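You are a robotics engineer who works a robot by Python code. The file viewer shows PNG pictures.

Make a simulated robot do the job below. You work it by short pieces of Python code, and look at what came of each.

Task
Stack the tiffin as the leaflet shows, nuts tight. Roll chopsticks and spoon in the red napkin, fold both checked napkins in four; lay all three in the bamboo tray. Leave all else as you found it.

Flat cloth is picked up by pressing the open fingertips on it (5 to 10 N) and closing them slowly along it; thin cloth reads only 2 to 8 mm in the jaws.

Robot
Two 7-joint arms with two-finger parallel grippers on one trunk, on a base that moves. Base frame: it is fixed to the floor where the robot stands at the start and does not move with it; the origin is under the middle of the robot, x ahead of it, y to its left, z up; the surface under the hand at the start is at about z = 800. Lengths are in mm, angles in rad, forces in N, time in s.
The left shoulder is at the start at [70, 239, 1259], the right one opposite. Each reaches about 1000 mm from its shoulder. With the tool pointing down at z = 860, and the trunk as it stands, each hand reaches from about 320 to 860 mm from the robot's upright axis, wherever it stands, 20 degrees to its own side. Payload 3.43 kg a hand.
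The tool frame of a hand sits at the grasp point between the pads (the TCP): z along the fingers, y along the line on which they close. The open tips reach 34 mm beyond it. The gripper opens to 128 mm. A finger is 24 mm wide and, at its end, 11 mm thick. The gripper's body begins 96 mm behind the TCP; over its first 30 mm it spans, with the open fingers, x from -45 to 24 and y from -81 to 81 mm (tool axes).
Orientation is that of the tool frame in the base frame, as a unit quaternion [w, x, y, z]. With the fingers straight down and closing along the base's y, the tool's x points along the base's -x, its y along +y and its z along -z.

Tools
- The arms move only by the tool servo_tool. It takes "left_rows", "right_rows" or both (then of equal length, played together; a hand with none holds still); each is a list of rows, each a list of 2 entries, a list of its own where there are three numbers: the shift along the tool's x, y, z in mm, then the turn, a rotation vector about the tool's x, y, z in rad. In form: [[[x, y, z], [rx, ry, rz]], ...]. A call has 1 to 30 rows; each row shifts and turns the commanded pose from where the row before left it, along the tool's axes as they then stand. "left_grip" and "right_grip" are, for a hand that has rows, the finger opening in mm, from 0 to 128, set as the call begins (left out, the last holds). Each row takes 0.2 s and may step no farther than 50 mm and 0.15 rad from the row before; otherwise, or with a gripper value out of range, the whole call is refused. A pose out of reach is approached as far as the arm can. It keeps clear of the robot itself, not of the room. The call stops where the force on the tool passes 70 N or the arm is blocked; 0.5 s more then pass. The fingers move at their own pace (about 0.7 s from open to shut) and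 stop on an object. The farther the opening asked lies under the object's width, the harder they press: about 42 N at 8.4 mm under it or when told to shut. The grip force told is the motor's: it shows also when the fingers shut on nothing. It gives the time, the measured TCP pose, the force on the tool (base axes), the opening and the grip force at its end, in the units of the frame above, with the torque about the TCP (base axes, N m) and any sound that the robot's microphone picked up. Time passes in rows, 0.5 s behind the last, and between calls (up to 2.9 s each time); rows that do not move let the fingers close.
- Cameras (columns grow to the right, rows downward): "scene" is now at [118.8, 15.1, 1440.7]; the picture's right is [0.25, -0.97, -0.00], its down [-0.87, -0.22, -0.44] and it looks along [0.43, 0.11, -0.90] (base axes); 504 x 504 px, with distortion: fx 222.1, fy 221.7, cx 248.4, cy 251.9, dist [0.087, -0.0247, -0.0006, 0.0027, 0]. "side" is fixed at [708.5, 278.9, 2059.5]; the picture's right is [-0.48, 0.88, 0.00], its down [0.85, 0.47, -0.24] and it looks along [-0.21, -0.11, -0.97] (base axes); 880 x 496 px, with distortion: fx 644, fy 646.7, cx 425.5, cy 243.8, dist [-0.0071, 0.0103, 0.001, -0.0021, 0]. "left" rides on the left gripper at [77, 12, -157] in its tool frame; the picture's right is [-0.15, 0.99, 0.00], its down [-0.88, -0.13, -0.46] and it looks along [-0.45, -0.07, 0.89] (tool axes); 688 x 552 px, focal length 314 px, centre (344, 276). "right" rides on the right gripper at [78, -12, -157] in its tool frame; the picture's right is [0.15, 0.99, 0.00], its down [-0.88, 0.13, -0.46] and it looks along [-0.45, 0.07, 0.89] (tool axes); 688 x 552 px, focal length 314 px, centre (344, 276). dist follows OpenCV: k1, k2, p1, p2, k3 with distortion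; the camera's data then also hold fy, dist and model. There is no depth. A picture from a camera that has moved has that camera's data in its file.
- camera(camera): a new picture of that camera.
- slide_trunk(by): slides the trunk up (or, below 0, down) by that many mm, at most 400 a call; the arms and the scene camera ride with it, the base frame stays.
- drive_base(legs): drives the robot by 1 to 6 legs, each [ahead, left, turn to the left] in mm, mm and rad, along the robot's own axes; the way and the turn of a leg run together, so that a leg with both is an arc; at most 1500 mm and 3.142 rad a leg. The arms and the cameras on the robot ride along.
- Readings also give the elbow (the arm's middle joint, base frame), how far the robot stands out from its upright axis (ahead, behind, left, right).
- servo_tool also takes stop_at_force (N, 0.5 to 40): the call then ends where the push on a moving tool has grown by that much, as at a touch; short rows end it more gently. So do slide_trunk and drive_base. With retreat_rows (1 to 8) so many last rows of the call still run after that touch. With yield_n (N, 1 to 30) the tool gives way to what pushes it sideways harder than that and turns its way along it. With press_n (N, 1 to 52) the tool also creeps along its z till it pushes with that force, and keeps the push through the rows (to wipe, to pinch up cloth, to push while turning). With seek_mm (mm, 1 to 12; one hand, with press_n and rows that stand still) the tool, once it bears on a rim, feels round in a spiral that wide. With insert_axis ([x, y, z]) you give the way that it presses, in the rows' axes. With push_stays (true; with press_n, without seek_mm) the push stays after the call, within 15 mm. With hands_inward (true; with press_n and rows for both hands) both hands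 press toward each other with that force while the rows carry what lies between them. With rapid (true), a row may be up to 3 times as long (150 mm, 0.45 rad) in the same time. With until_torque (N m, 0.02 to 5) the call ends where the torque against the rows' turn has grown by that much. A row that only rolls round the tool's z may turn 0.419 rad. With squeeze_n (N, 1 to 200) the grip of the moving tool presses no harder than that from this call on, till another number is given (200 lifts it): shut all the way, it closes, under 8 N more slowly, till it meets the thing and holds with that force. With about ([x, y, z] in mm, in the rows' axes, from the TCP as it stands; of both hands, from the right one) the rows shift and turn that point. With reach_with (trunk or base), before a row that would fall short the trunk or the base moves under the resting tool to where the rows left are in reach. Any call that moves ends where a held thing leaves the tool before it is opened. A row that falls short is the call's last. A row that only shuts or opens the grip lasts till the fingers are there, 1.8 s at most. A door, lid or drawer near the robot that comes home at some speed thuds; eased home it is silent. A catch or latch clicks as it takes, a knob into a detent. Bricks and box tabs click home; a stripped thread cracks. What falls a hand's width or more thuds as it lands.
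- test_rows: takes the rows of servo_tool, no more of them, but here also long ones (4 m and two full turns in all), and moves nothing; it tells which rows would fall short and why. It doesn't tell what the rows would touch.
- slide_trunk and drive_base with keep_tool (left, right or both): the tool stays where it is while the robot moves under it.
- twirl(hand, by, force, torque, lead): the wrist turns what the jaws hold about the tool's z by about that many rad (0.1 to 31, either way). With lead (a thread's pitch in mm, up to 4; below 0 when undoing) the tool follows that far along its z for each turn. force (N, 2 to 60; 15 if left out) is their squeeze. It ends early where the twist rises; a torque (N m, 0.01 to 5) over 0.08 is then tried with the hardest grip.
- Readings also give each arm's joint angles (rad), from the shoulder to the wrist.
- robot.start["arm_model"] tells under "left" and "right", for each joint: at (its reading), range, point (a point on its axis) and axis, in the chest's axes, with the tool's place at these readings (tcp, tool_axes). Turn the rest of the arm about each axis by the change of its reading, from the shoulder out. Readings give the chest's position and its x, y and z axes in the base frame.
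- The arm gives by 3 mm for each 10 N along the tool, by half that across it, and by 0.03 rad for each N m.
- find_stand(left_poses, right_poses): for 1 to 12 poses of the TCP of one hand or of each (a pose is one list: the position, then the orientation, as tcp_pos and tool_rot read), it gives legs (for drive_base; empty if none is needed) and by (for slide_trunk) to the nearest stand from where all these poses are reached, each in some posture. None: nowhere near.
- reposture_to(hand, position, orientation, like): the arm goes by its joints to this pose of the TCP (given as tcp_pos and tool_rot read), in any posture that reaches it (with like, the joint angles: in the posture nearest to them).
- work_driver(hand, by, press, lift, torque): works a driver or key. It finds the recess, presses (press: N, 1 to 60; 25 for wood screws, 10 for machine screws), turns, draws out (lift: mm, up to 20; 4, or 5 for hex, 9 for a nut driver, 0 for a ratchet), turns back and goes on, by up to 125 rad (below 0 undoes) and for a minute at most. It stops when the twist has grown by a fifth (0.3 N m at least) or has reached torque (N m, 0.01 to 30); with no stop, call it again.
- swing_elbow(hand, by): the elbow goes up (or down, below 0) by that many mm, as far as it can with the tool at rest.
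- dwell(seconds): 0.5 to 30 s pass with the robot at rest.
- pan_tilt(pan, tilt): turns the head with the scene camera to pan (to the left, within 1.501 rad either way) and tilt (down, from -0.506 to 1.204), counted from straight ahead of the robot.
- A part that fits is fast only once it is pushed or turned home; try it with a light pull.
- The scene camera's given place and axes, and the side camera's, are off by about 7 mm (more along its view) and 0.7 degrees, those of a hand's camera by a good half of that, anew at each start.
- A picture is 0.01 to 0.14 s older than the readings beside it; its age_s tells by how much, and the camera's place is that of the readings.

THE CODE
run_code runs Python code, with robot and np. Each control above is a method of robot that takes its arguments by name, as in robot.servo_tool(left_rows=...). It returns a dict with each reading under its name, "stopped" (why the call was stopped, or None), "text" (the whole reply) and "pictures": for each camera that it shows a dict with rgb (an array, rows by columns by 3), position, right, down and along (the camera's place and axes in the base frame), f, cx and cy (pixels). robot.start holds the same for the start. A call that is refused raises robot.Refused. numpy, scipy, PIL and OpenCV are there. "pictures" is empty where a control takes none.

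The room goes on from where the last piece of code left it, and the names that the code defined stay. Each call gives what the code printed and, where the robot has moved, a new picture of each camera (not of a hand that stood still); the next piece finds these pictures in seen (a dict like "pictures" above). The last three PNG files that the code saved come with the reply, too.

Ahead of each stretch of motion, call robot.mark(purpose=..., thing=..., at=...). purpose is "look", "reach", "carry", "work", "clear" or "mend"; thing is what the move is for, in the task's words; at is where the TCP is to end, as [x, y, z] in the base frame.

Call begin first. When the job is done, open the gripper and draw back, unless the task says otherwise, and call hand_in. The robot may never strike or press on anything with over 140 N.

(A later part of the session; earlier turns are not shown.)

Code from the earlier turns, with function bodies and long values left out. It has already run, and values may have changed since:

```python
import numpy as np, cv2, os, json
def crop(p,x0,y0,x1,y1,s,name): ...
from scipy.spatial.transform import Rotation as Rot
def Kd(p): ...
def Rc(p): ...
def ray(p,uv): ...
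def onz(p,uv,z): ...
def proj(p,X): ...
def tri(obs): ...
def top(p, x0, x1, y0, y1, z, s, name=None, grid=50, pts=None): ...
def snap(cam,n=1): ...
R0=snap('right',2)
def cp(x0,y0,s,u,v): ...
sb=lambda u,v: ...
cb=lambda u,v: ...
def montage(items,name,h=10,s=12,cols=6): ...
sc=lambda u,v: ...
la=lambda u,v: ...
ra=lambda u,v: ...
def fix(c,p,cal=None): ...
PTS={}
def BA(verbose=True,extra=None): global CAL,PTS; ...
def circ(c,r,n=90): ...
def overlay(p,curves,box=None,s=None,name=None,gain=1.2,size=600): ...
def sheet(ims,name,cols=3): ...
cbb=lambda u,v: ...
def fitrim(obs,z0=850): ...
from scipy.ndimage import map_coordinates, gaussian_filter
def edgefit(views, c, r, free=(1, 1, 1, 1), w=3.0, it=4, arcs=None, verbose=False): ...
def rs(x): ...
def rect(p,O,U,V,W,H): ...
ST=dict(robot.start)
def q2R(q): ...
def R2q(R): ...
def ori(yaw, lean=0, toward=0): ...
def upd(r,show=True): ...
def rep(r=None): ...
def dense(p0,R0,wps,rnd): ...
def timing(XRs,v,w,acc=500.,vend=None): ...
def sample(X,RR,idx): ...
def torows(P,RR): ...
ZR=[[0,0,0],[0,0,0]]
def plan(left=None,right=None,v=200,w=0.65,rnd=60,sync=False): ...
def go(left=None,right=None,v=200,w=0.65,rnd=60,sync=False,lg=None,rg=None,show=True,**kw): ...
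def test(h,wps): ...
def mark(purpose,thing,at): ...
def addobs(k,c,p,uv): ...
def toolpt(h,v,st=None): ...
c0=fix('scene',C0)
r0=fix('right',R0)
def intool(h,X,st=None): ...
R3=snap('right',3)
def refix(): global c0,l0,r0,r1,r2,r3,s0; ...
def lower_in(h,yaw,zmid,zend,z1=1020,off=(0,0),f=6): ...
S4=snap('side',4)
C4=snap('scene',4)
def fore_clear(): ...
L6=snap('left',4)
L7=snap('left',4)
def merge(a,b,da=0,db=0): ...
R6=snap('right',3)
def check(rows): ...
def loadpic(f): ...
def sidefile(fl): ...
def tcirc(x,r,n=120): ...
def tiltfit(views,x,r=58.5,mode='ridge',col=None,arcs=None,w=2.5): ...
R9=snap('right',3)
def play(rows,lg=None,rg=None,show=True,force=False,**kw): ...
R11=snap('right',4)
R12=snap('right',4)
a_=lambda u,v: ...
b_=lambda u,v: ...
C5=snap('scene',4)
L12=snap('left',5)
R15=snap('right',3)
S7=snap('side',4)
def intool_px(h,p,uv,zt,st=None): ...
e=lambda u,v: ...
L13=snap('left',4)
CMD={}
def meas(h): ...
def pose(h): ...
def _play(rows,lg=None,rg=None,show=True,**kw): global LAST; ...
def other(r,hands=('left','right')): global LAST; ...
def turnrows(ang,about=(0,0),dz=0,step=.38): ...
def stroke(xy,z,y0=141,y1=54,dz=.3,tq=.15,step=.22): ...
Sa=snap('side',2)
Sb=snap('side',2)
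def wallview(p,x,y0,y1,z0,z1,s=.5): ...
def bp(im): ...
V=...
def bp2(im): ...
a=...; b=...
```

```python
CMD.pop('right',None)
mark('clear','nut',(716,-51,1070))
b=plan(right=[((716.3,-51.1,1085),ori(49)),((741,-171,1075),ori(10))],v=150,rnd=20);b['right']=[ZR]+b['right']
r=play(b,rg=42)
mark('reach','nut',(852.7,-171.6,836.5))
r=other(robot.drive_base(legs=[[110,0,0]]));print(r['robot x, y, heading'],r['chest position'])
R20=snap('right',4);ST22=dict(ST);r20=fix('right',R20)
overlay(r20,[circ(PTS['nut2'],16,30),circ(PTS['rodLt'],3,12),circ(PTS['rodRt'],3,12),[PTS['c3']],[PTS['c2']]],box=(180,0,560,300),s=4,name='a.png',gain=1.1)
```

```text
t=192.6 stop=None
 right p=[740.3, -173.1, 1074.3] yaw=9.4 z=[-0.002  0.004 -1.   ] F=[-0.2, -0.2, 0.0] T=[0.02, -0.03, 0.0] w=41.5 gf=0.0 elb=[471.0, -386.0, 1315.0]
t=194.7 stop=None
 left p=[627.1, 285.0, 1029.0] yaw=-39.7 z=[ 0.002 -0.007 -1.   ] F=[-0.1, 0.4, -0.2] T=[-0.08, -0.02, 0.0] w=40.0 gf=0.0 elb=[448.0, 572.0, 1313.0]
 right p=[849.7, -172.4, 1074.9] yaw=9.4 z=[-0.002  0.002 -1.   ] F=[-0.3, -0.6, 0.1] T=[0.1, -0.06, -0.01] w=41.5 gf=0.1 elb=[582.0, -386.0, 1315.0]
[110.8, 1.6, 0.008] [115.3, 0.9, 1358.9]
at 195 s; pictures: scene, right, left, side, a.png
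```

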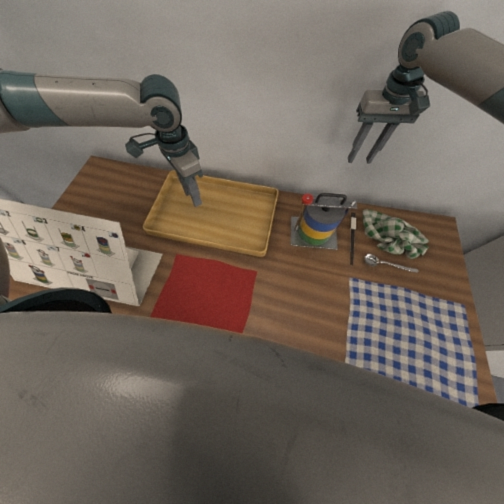

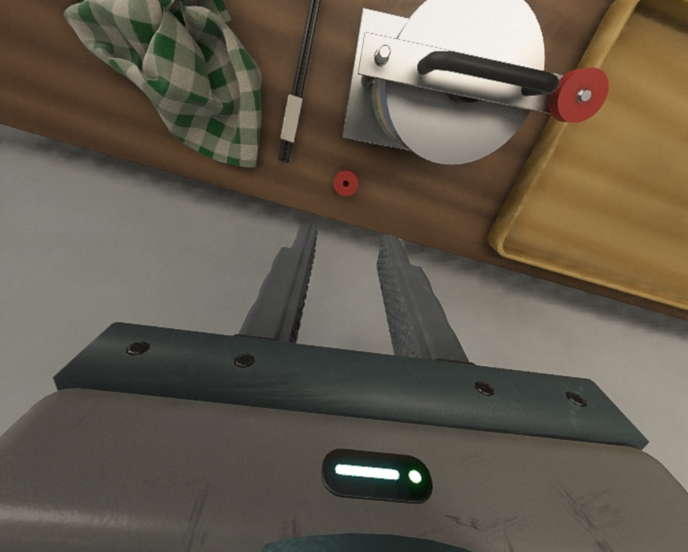

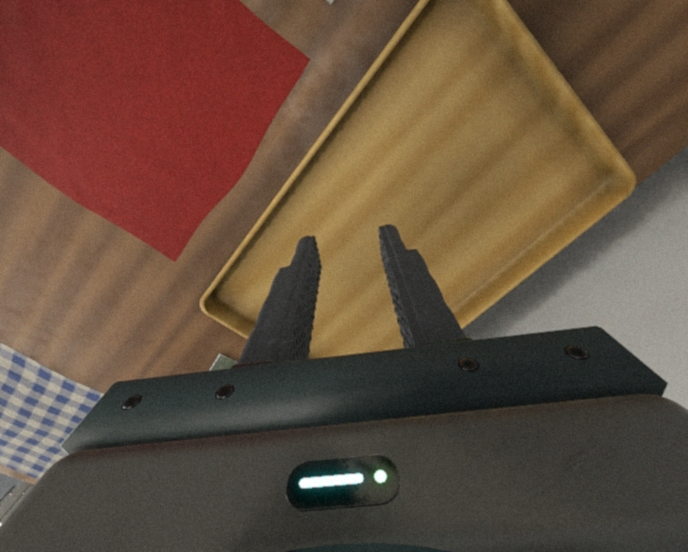

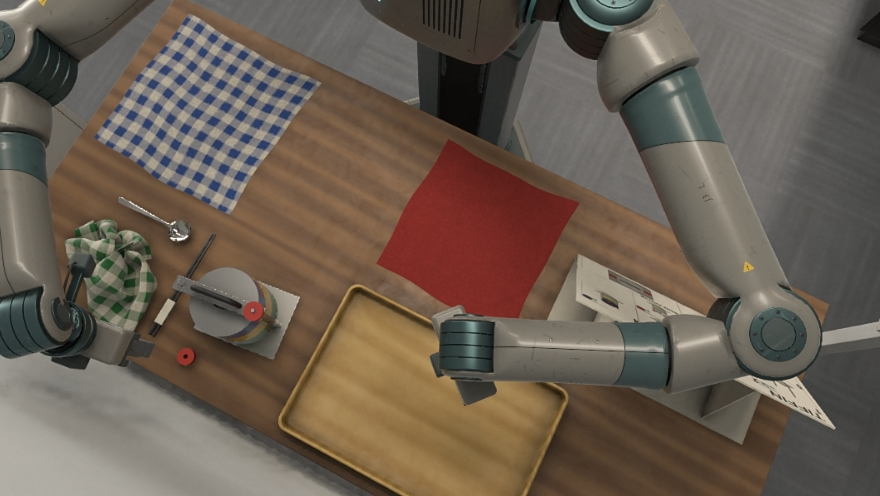

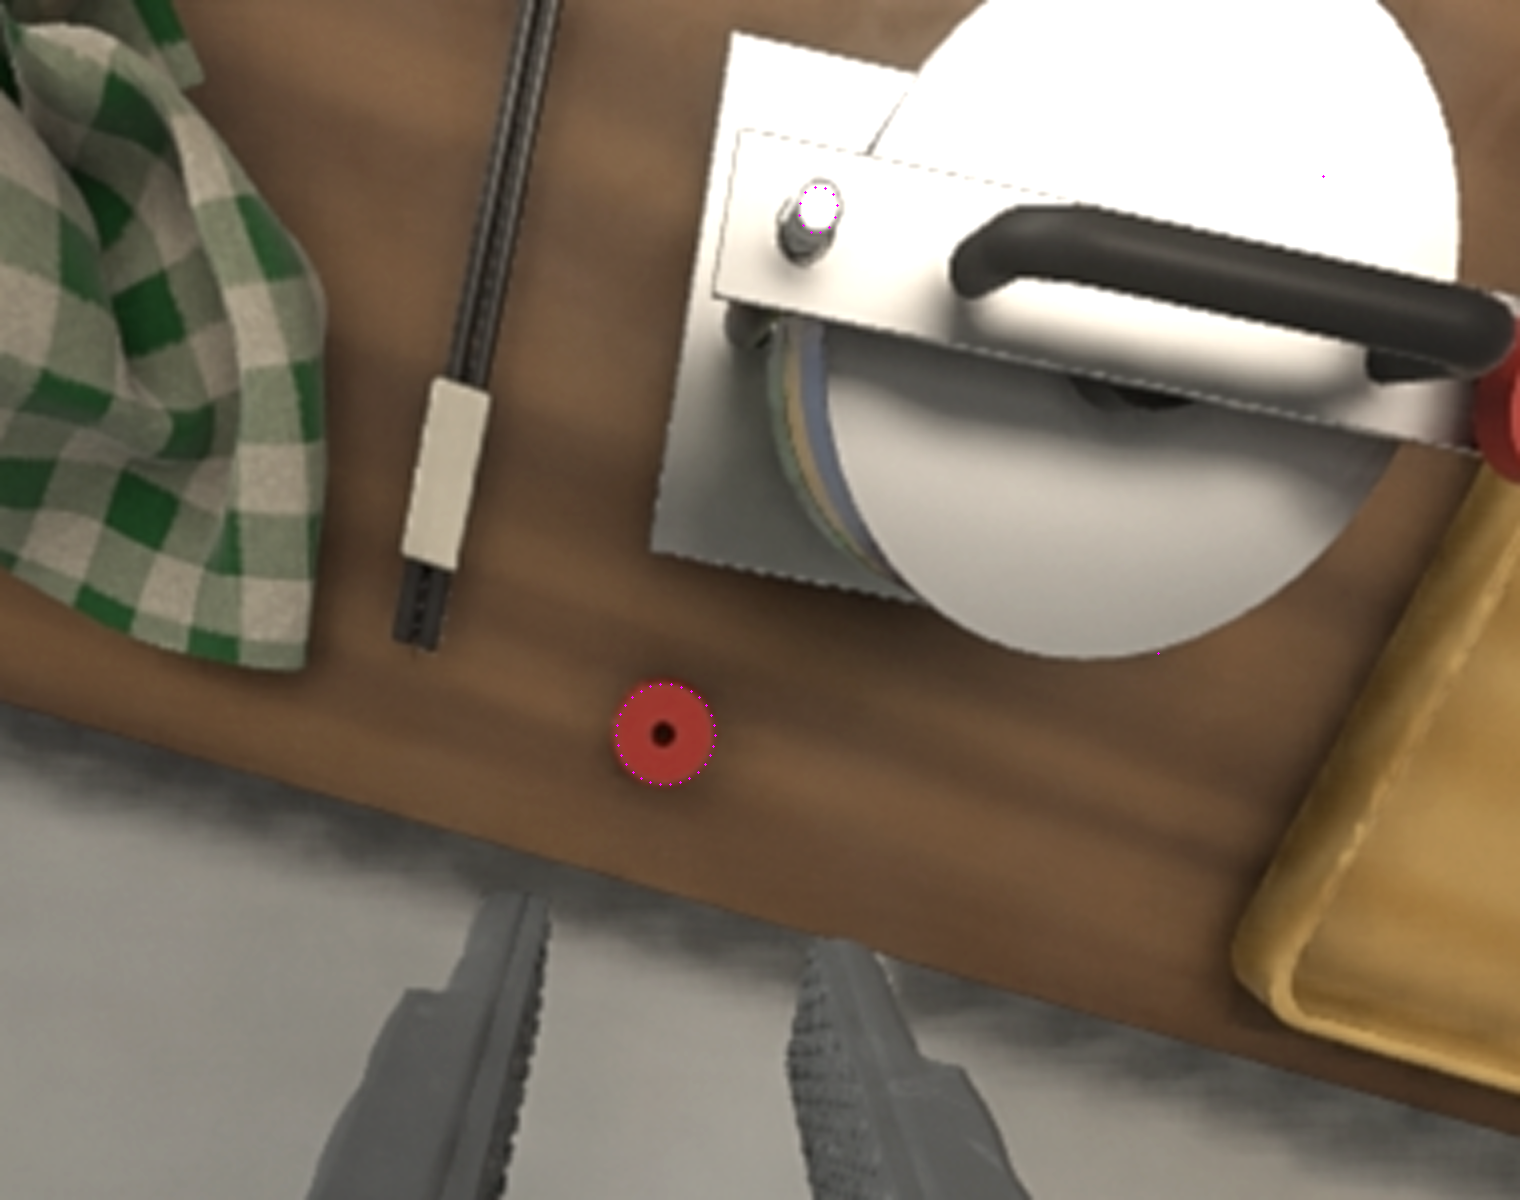

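```python
N2=onz(r20,cp(180,0,4,663,734),815);print(N2, onz(r20,cp(180,0,4,819,205),996))
RRt=onz(r20,cp(180,0,4,819,205),996)
r=go(right=[((852,-172,1000),ori(10)),((N2[0],N2[1]+.8,872),ori(10))],v=150,rnd=30,rg=50)
R21=snap('right',4);ST23=dict(ST);r21=fix('right',R21)
NN=edgefit([r21],N2,16,free=(1,1,0,1),w=4,verbose=True);print(NN,intool('right',NN[:3]))
```

```text
[ 852.63891346 -172.4625368   815.        ] [ 735.91374799 -186.0862322   996.        ]
t=197.0 stop=None
 right p=[853.5, -172.1, 872.1] yaw=9.9 z=[-0.004  0.002 -1.   ] F=[0.4, -0.1, 0.6] T=[0.01, 0.05, 0.01] w=49.5 gf=0.0 elb=[570.0, -338.0, 1208.0]
116 0.09
[ 852.92523793 -172.67571969  815.           16.04143843] [ 0.44714599 -0.60214216 57.10086943]
at 197 s; pictures: scene, right, side
```

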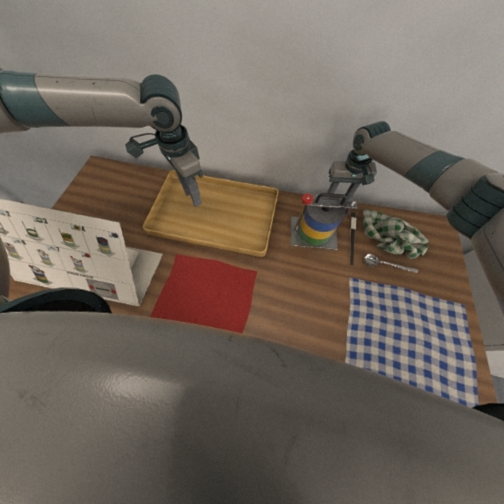

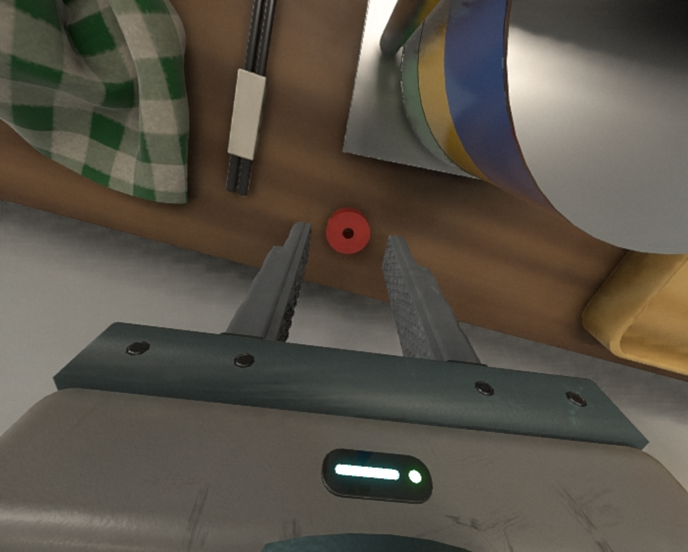

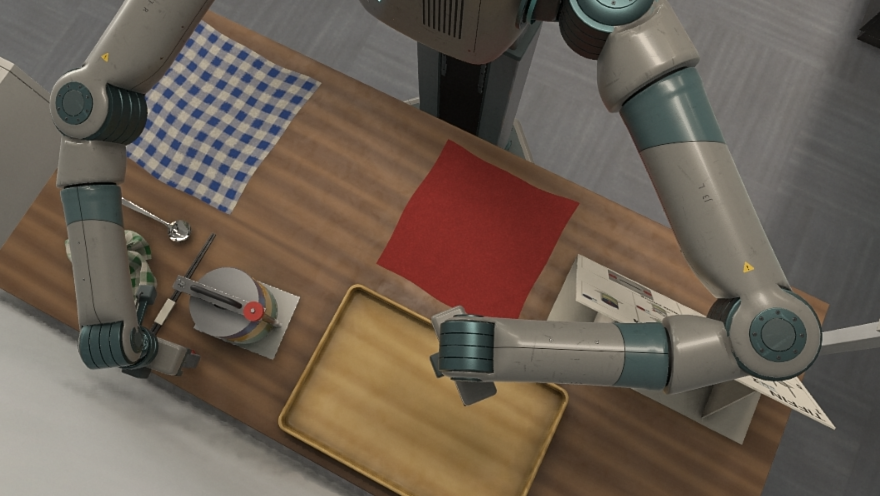

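```python
r=go(right=[((852.7,-171.7,836.5),ori(10))],v=70)
if not r['stopped'] and abs(r['right_ft_force'][2])<4:
    r=play({'right':[ZR]},rg=15,squeeze_n=35)
    if 28<r['right_grip_width']<33:
        off=ori(141).apply([0.3,-1.0,0]);T=RRt-off
        mark('carry','nut',(T[0],T[1],1020))
        r=go(right=[((852,-172,1000),ori(10)),((830,-176,1075),ori(35)),((T[0],T[1],1072),ori(135)),((T[0],T[1],1043),ori(141))],v=180,w=.7,rnd=[40,40,14])
R22=snap('right',4);ST24=dict(ST);r22=fix('right',R22)
NN=edgefit([r22],toolpt('right',[0.3,-1,21.5]),16,free=(1,1,0,1),w=3,verbose=True);print(NN,intool('right',NN[:3]),RRt)
overlay(r22,[circ(NN[:3],NN[3],40),circ(RRt,3,12),circ([852,-172,799],1,3)],box=(130,150,480,350),s=4,name='a.png',gain=1.1)
```

```text
t=198.3 stop=None
 right p=[852.9, -171.5, 836.7] yaw=9.9 z=[-0.006  0.001 -1.   ] F=[-0.1, -0.4, 0.5] T=[0.08, -0.03, 0.0] w=49.5 gf=0.2 elb=[566.0, -320.0, 1189.0]
t=199.4 stop=None
 right p=[852.6, -171.5, 835.9] yaw=9.9 z=[ 0.002  0.002 -1.   ] F=[-0.3, -0.4, 0.5] T=[0.08, -0.06, 0.01] w=31.0 gf=21.5 elb=[565.0, -322.0, 1188.0]
t=204.7 stop=None
 right p=[734.4, -186.7, 1042.7] yaw=141.0 z=[ 0.001 -0.003 -1.   ] F=[-0.8, 0.3, -0.1] T=[-0.05, -0.15, 0.0] w=30.8 gf=33.0 elb=[541.0, -467.0, 1307.0]
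102 0.14
[ 735.85876004 -186.98446724 1021.19963449   15.8406948 ] [ 1.25773272 -0.72328645 21.50278085] [ 735.91374799 -186.0862322   996.        ]
at 205 s; pictures: scene, right, side, a.png
```

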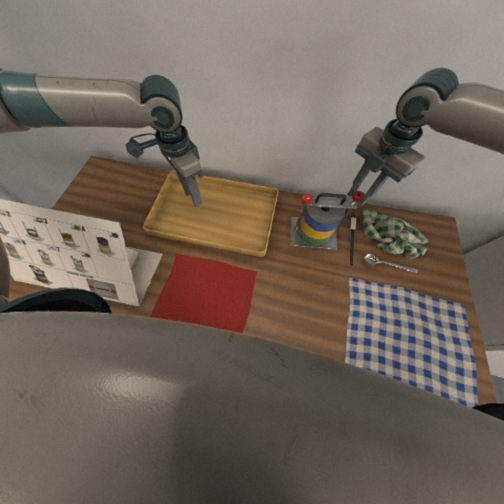

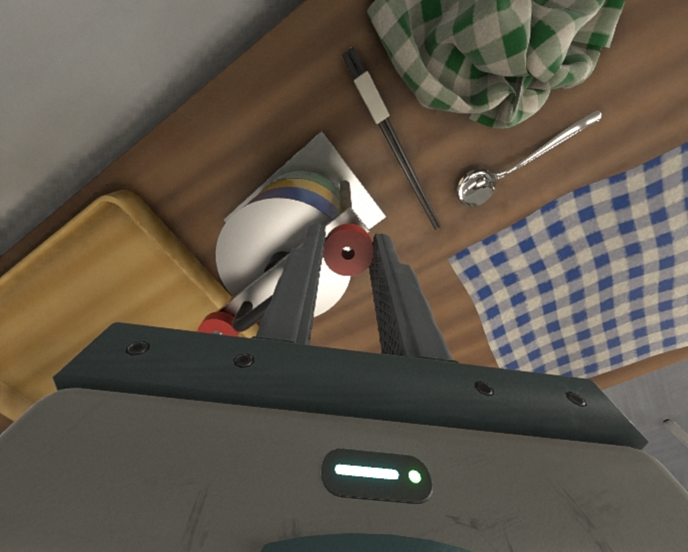

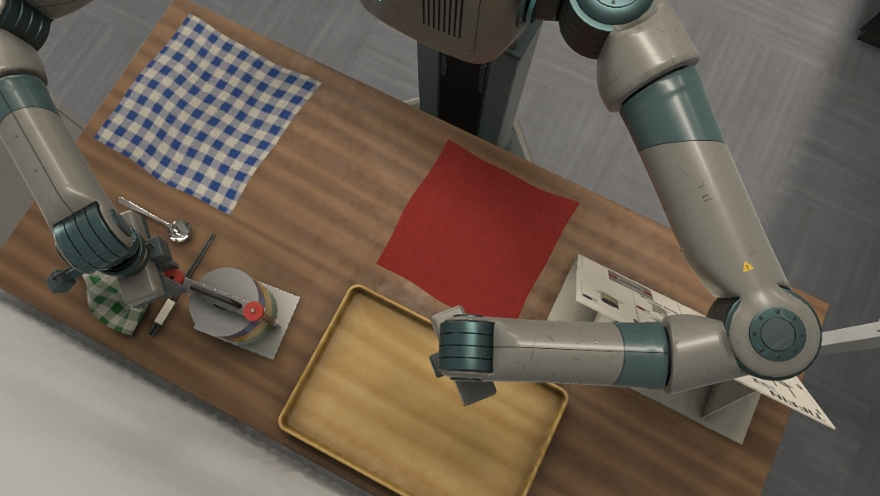

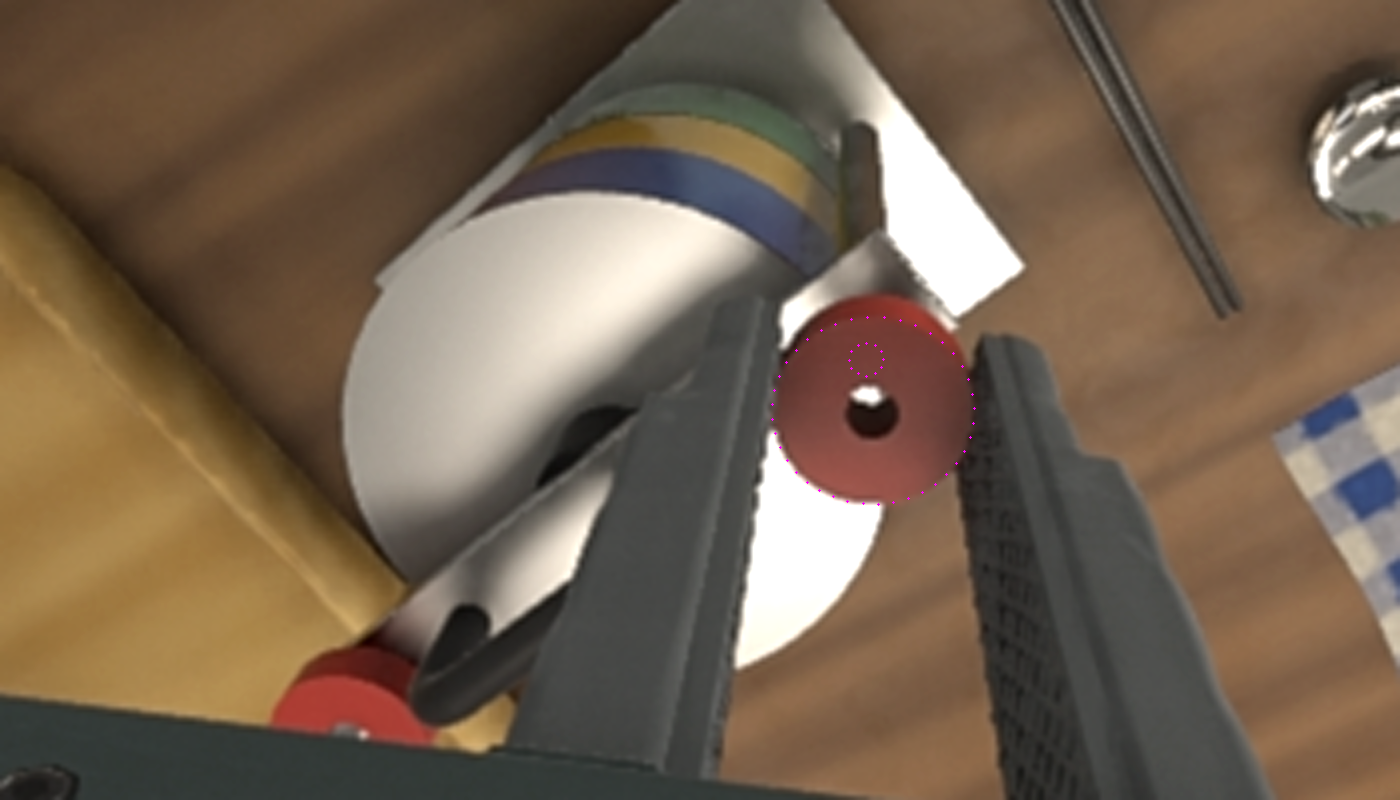

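```python
c1a=onz(r20,cp(180,0,4,732,31),803);c1b=onz(r22,cp(130,150,4,1026,266),803)
c4a=onz(r20,cp(180,0,4,651,551),803);c4b=onz(r22,(321.8,130.3),803)
La=edgefit([r20],[727.5,-118,949.2],60,free=(1,1,0,0),w=3);Lb=edgefit([r22],[727.5,-118,949.2],60,free=(1,1,0,0),w=3,arcs=[[(320,80)]])
print(c1b-c1a,c4b-c4a,Lb-La)
dd=((c1b-c1a)+(c4b-c4a)+(Lb-La)[:3])/3
tgt=RRt[:2]+dd[:2]*.7-NN[:2];print(tgt)
CMD.pop('right',None);p,_=meas('right');T=p[:2]+tgt
r=go(right=[((T[0],T[1],1038),ori(141)),((T[0],T[1],1016),ori(141))],v=10,rnd=2,stop_at_force=4)
R23=snap('right',3);crop(R23,290,190,420,310,8,'a.png')
```

```text
[ 0.32372775 -0.75498009  0.        ] [ 0.19920223 -1.19120866  0.        ] [-0.23753149  0.2981995   0.          0.        ]
[0.12158093 0.51370421]
t=206.8 stop=stopped in row 8 (right hand): the force on the tool changed by as much as was asked; the commanded pose now lies on the row's line, as far along as the tool got
 right p=[735.0, -186.0, 1033.0] yaw=141.2 z=[ 0.003 -0.003 -1.   ] F=[0.4, 1.0, -0.2] T=[0.06, -0.01, 0.01] w=30.8 gf=33.4 elb=[541.0, -465.0, 1302.0]
at 207 s; pictures: scene, right, side, a.png
```

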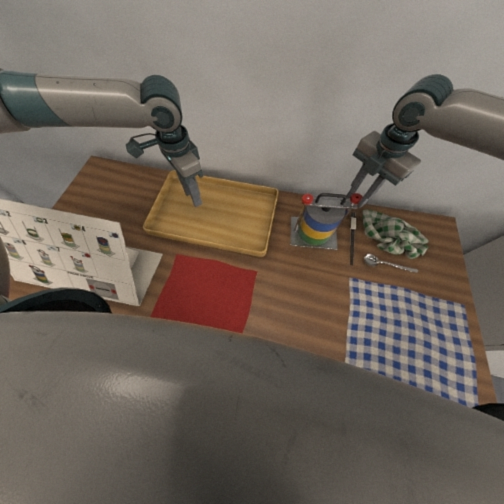

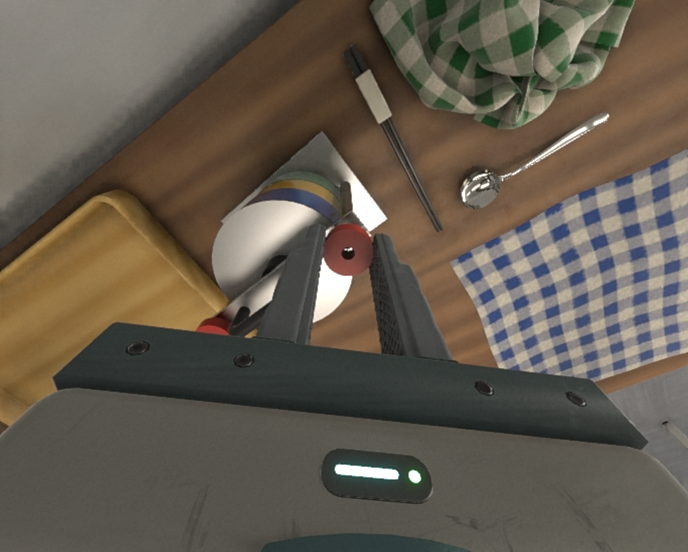

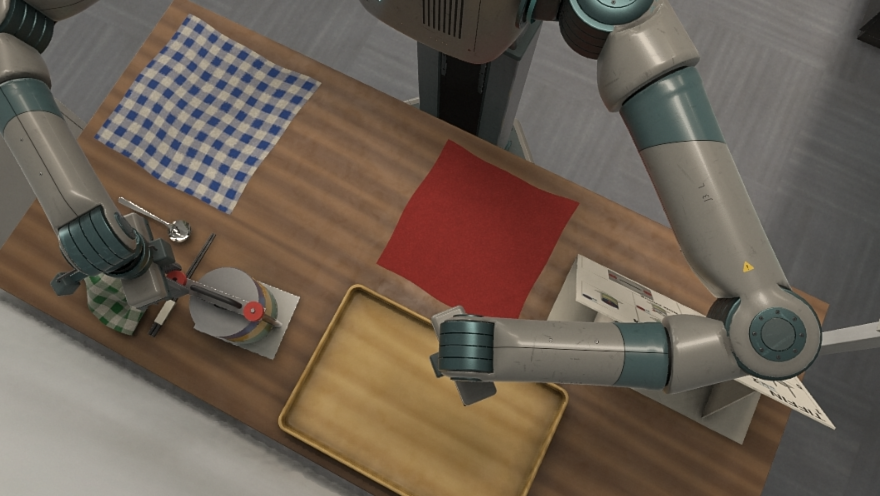

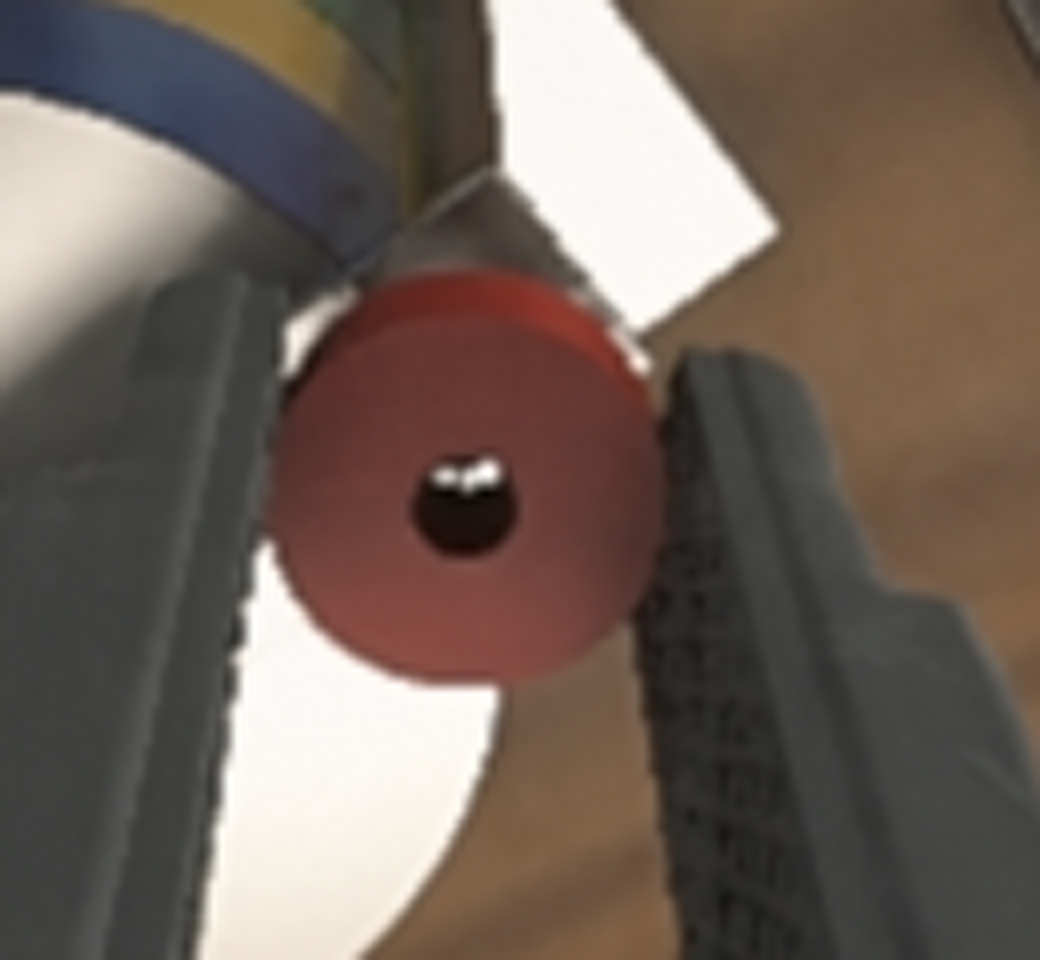

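```python
ST25=dict(ST);r23=fix('right',R23)
ka=onz(r20,cp(180,0,4,714,296),977);kb=onz(r23,cp(290,190,8,495,163),977);kc=onz(r22,cp(130,150,4,884,230),977)
NN=edgefit([r23],toolpt('right',[1,-1,21]),16,free=(1,1,0,0),w=3)
print(ka,kb,kc,'rod here',RRt+kb-ka,'nut',NN,onz(r23,cp(290,190,8,465,504),1011.5))
S8=snap('side',4);s8=fix('side',S8);crop(S8,155,255,205,305,18,'a.png')
```

```text
[ 750.36870933 -197.58514025  977.        ] [ 750.47291259 -197.63988453  977.        ] [ 749.62691857 -197.9348907   977.        ] rod here [ 736.01795124 -186.14097648  996.        ] nut [ 736.61975469 -186.32605353 1012.00409014   16.        ] [ 736.70719594 -186.25671052 1011.5       ]
at 207 s; pictures: a.png
```

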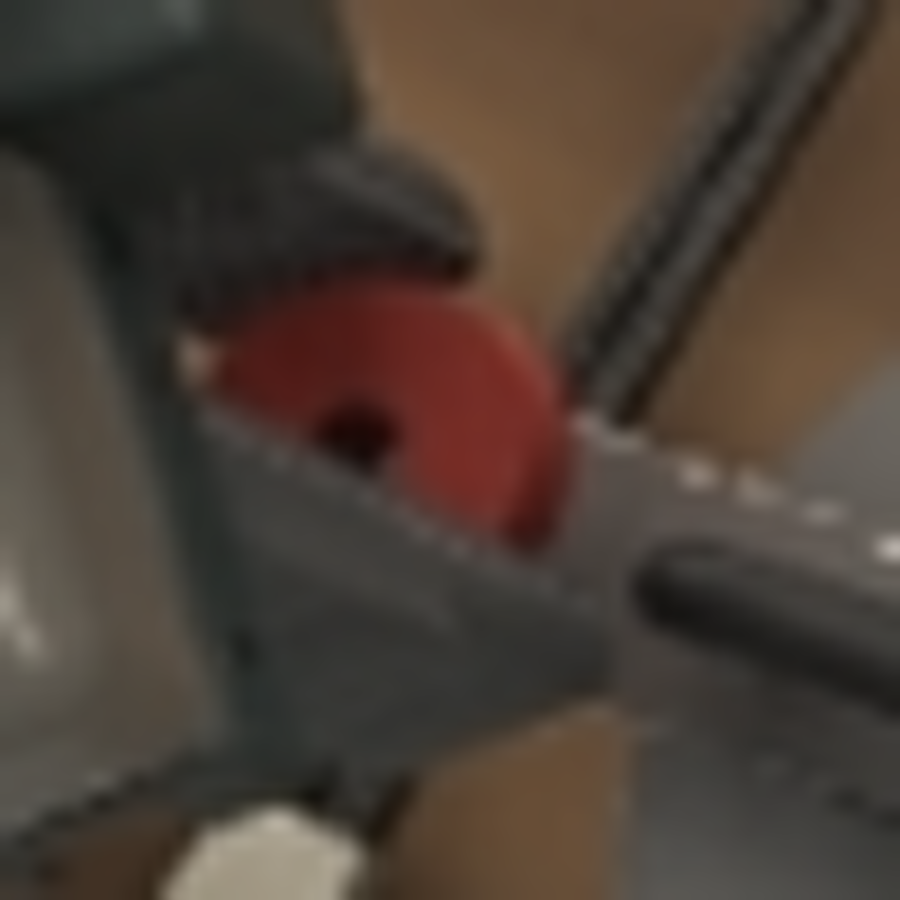

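```python
mark('work','nut',(735,-186,1020))
r=play({'right':[ZR,ZR]},press_n=5,seek_mm=2,force=True);print(r['text'][:200])
R23=snap('right',3);crop(R23,290,190,420,310,8,'a.png')
```

```text
t=226.0 stop=None
 right p=[734.8, -186.0, 1019.9] yaw=141.5 z=[-0.006  0.002 -1.   ] F=[-4.0, -2.3, 7.7] T=[0.0, -0.05, -0.03] w=30.5 gf=32.5 elb=[540.0, -463.0, 1288.0]
   >> the right tool went since the first touch: [0.1, -0.2, 0.0]
clock: 226.0
left_tcp_pos: [627.3, 284.2, 1029.1]
left_tool_rot: [0.001, 0.34, 0.94, -0.002]
left_ft_force: [-0.1, -0.3, -0.2]
left_mean force: [-0.62, 0.02, -0.12]
left_ft_torque: [0.05, -0.01, 0.01]
at 226 s; pictures: scene, right, side, a.png
```

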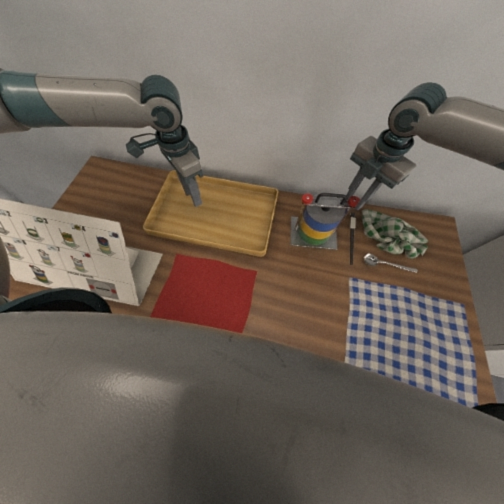

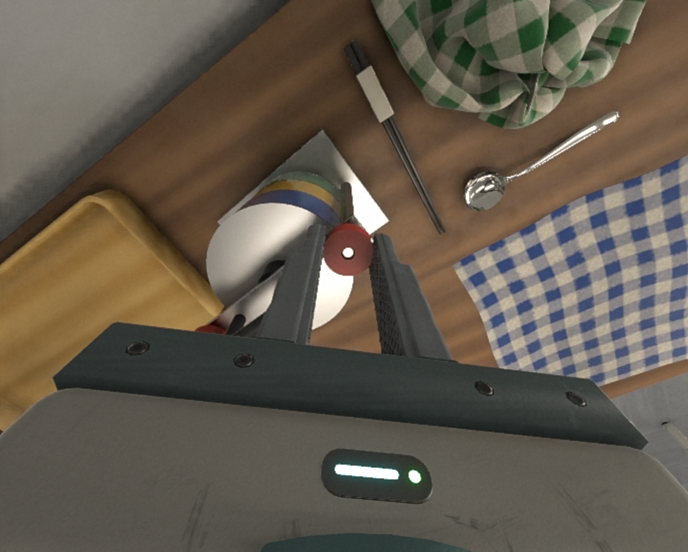

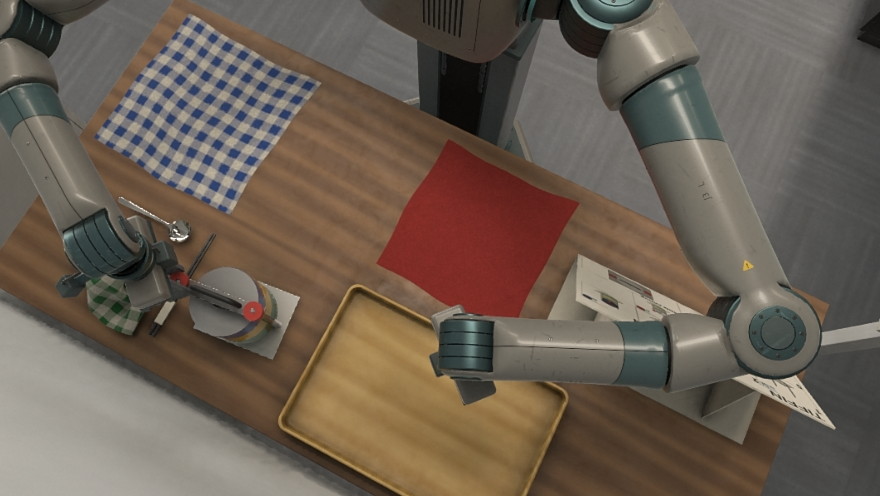

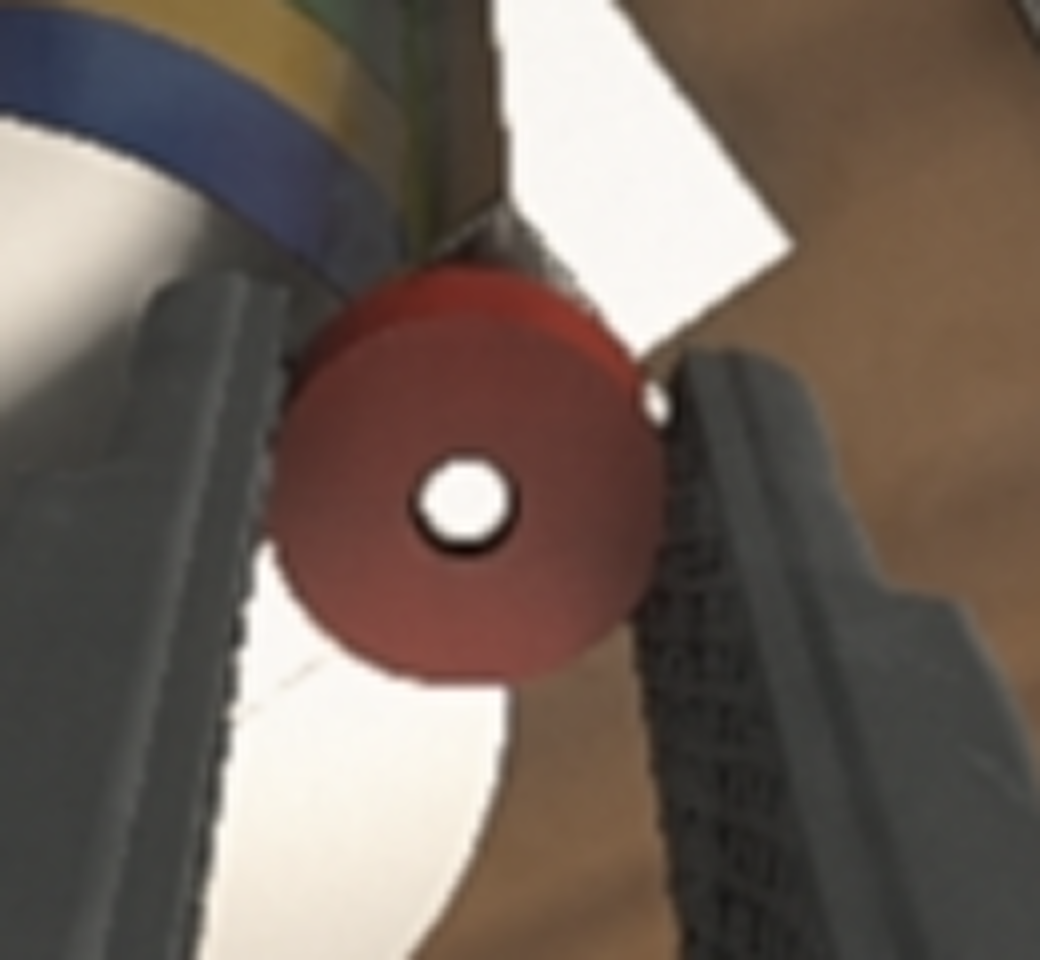

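```python
CMD.pop('right',None)
r=play({'right':turnrows(np.radians(87),about=(1.0,-.3),step=.15)},press_n=3,until_torque=0.3,force=True)
xy=np.array([734.9,-186.3]);z=1019.6
if not r['stopped']:
  for i in range(14):
    r=stroke(xy,z,step=.26);z-=.3
    if r['stopped'] or abs(r['right_ft_torque'][2])>.12:break
    xy+=np.clip(np.array(r['right_ft_force'][:2])*.04,-.2,.2)
R24=snap('right',3);crop(R24,290,190,420,310,8,'a.png');print(xy,z)
```

```text
t=228.8 stop=None
 right p=[735.7, -185.7, 1019.5] yaw=54.6 z=[-0.008 -0.002 -1.   ] F=[-5.1, -3.7, 2.5] T=[0.06, 0.16, 0.04] w=30.5 gf=32.6 elb=[536.0, -459.1, 1261.0]
t=233 [735.3, -186.5, 1018.1] yaw 54 Fopen [-0.2, -0.2, 0.2] F [-2.4, -4.0, 0.0] Tz 0.03 w 30.2 None
t=237 [735.9, -185.7, 1018.6] yaw 54 Fopen [-0.3, -0.5, 0.3] F [0.5, -1.3, 0.2] Tz 0.02 w 30.0 None
t=241 [735.8, -185.6, 1018.2] yaw 54 Fopen [-0.1, -0.4, 0.2] F [3.3, -0.4, 0.1] Tz 0.04 w 30.0 None
t=244 [735.5, -186.0, 1018.3] yaw 54 Fopen [-0.6, -0.4, 0.5] F [2.9, -0.6, 2.3] Tz 0.03 w 30.2 None
t=249 [735.3, -186.2, 1017.6] yaw 54 Fopen [-0.3, -0.4, 0.0] F [2.9, -0.1, 0.2] Tz 0.02 w 30.5 None
t=252 [735.7, -186.0, 1017.9] yaw 54 Fopen [-0.2, 0.4, -0.1] F [2.3, 1.8, 1.5] Tz 0.03 w 30.8 None
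t=256 [735.6, -186.1, 1017.3] yaw 54 Fopen [-0.9, -0.4, 0.3] F [2.5, 1.1, 2.1] Tz 0.02 w 30.8 None
t=260 [735.4, -186.4, 1015.9] yaw 54 Fopen [-0.6, -0.2, 0.0] F [2.1, 2.4, 0.6] Tz 0.03 w 30.8 None
t=265 [735.2, -186.7, 1016.3] yaw 54 Fopen [-0.6, -0.6, 0.0] F [1.1, -0.7, 0.3] Tz 0.03 w 30.8 None
t=269 [735.3, -186.5, 1016.2] yaw 54 Fopen [-0.4, 0.4, 0.0] F [0.1, -0.8, 0.2] Tz 0.03 w 30.5 None
t=273 [735.1, -186.9, 1015.9] yaw 54 Fopen [-0.2, 0.0, -0.4] F [0.3, -0.6, 0.2] Tz 0.03 w 30.5 None
t=277 [735.4, -186.6, 1015.8] yaw 54 Fopen [0.1, -0.4, 0.4] F [-0.2, -1.1, 1.0] Tz 0.03 w 30.0 None
t=281 [735.2, -186.8, 1015.3] yaw 54 Fopen [-0.7, 0.3, 0.5] F [-0.3, -1.0, 0.1] Tz 0.03 w 30.0 None
t=285 [735.4, -186.6, 1015.0] yaw 54 Fopen [-0.1, 0.0, 0.1] F [0.3, -0.9, 0.3] Tz 0.03 w 30.2 None
[ 735.516 -186.548] 1015.4000000000007
at 285 s; pictures: scene, right, side, a.png
```

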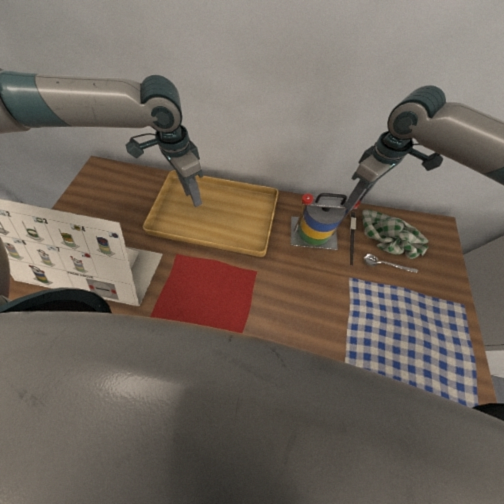

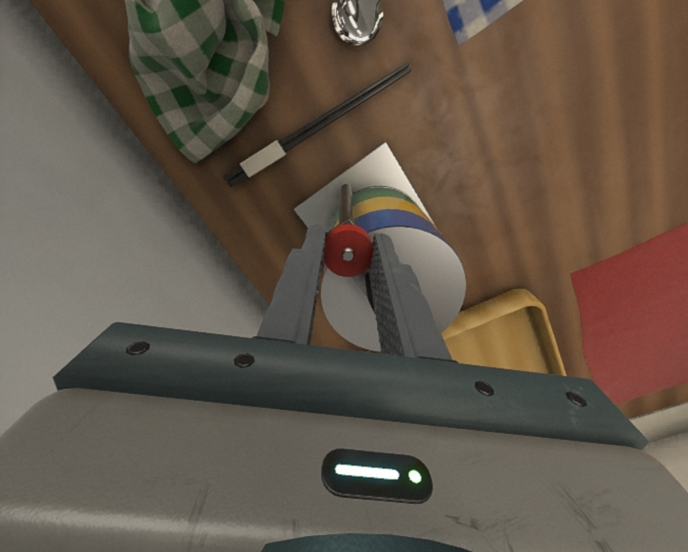

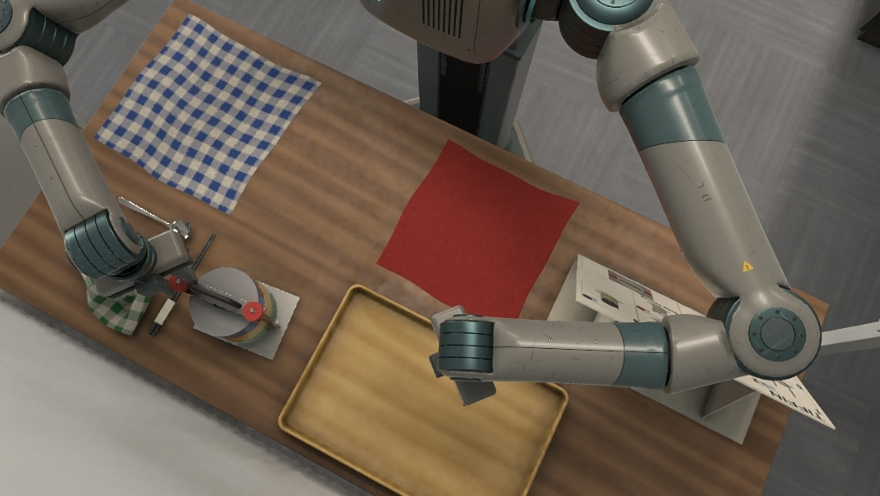

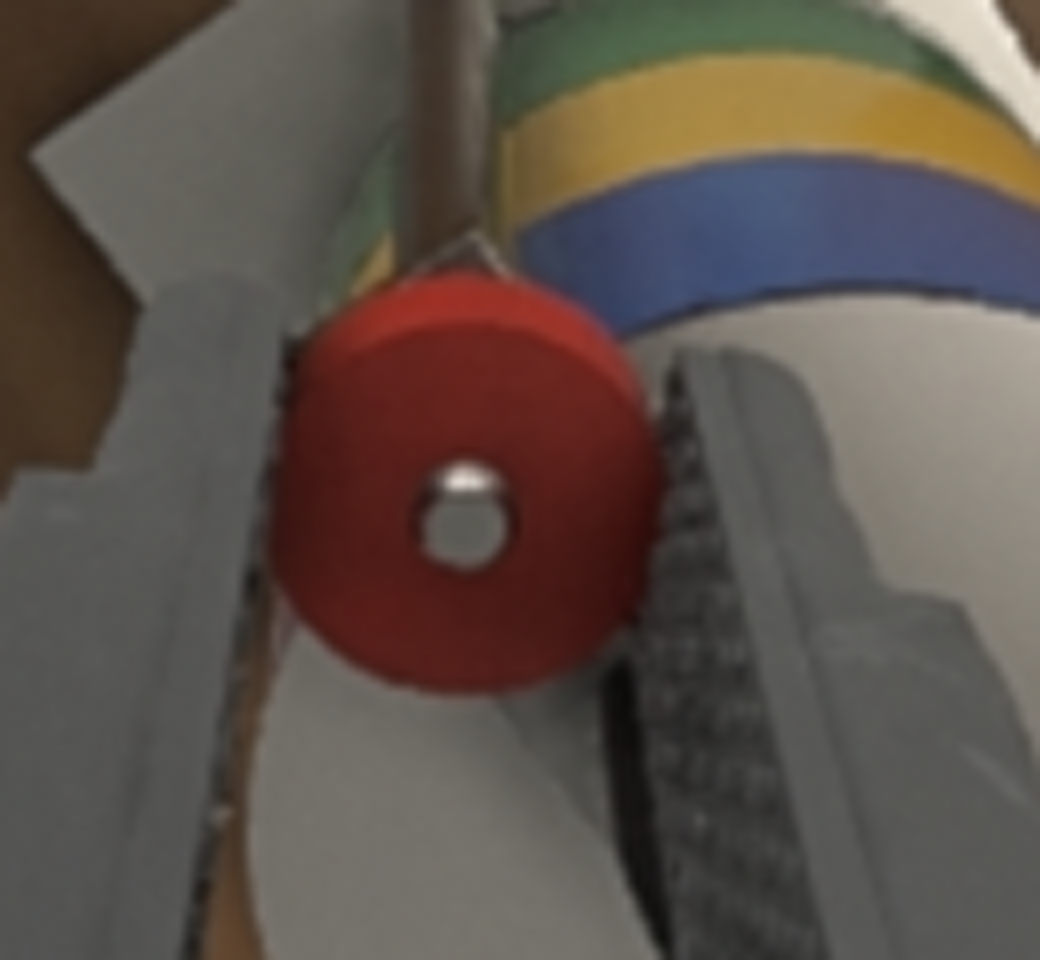

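```python
r=stroke(xy,z,step=.15);z-=.3
def tight_stroke(xy,z,tq,y0=143,y1=52,step=.04):
    p,R=pose('right');yaw0=np.degrees(np.arctan2(-R.as_matrix()[0,1],R.as_matrix()[1,1]))
    first=torows(np.array([p,[xy[0],xy[1],z]]),Rot.concatenate([R,ori(yaw0)]))
    play({'right':first+turnrows(-np.radians(y0-yaw0),step=.4)},rg=39,show=False,force=True)
    rows=turnrows(np.radians(y0-y1),dz=.2,step=step)
    return play({'right':[ZR]+rows},rg=0,squeeze_n=200,until_torque=tq,force=True)
if not r['stopped']: r=tight_stroke(xy,z,.6,step=.056)
```

```text
t=290 [735.0, -187.1, 1014.6] yaw 54 Fopen [-0.6, -0.1, -0.2] F [-3.1, -2.9, 0.8] Tz 0.03 w 30.5 None
t=299.6 stop=stopped in row 27 (right hand): the torque grew by the amount asked; the commanded pose is now the measured one
 right p=[735.5, -186.4, 1015.2] yaw=64.2 z=[ 0.002  0.001 -1.   ] F=[-1.9, -0.7, 0.3] T=[0.09, -0.08, -0.14] w=30.5 gf=42.1 elb=[534.0, -462.0, 1260.0]
at 300 s; pictures: scene, right, side
```

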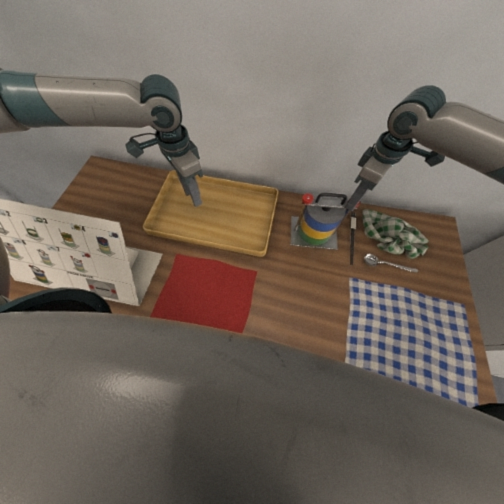

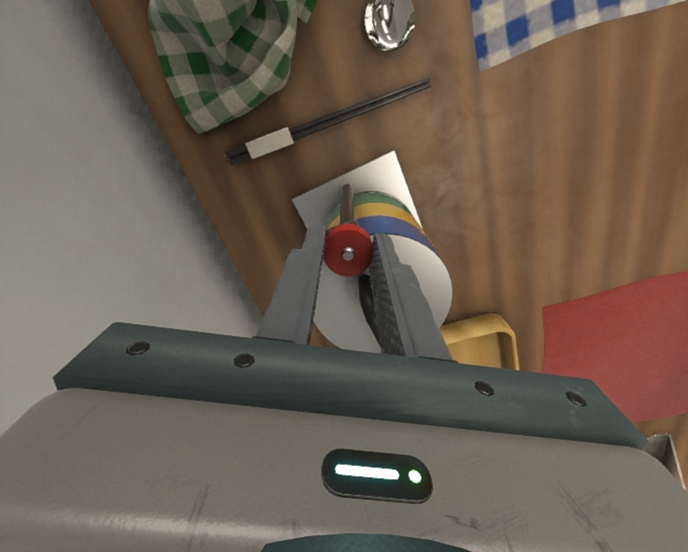

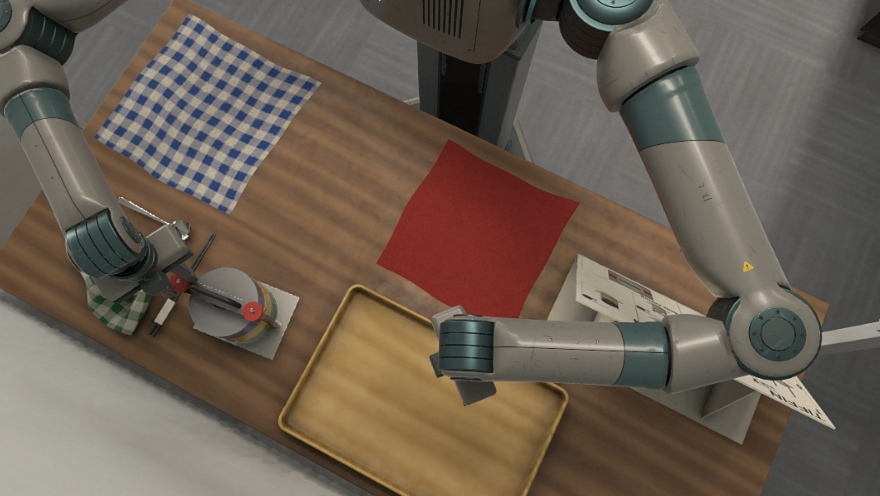

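```python
CMD.pop('right',None)
r=play({'right':turnrows(np.radians(6),step=.03)+[ZR]},force=True)
r11=fix('right',R11);r12=fix('right',R12);r15=fix('right',R15);r22=fix('right',R22);s4=fix('side',S4)
sheet([top(p,600,900,-540,-200,803,2.2,grid=50) for p in (s4,r11,r15,r22)],'a.png',2)
top(s4,530,920,0,560,830,2.2,'b.png')
sheet([overlay(p,[np.array([[657,-280,800],[657,-490,800],[620,-400,800],[700,-400,800]])],size=800,gain=1.1) for p in (r11,r15,r22,fix('right',R6))],'c.png',2)
```

```text
t=300.7 stop=None
 right p=[735.7, -186.1, 1015.2] yaw=60.5 z=[-0.002 -0.001 -1.   ] F=[-1.0, -0.8, 0.4] T=[0.02, -0.15, 0.69] w=30.5 gf=41.7 elb=[534.0, -461.0, 1259.0]
at 301 s; pictures: scene, right, side, a.png, b.png, c.png
```

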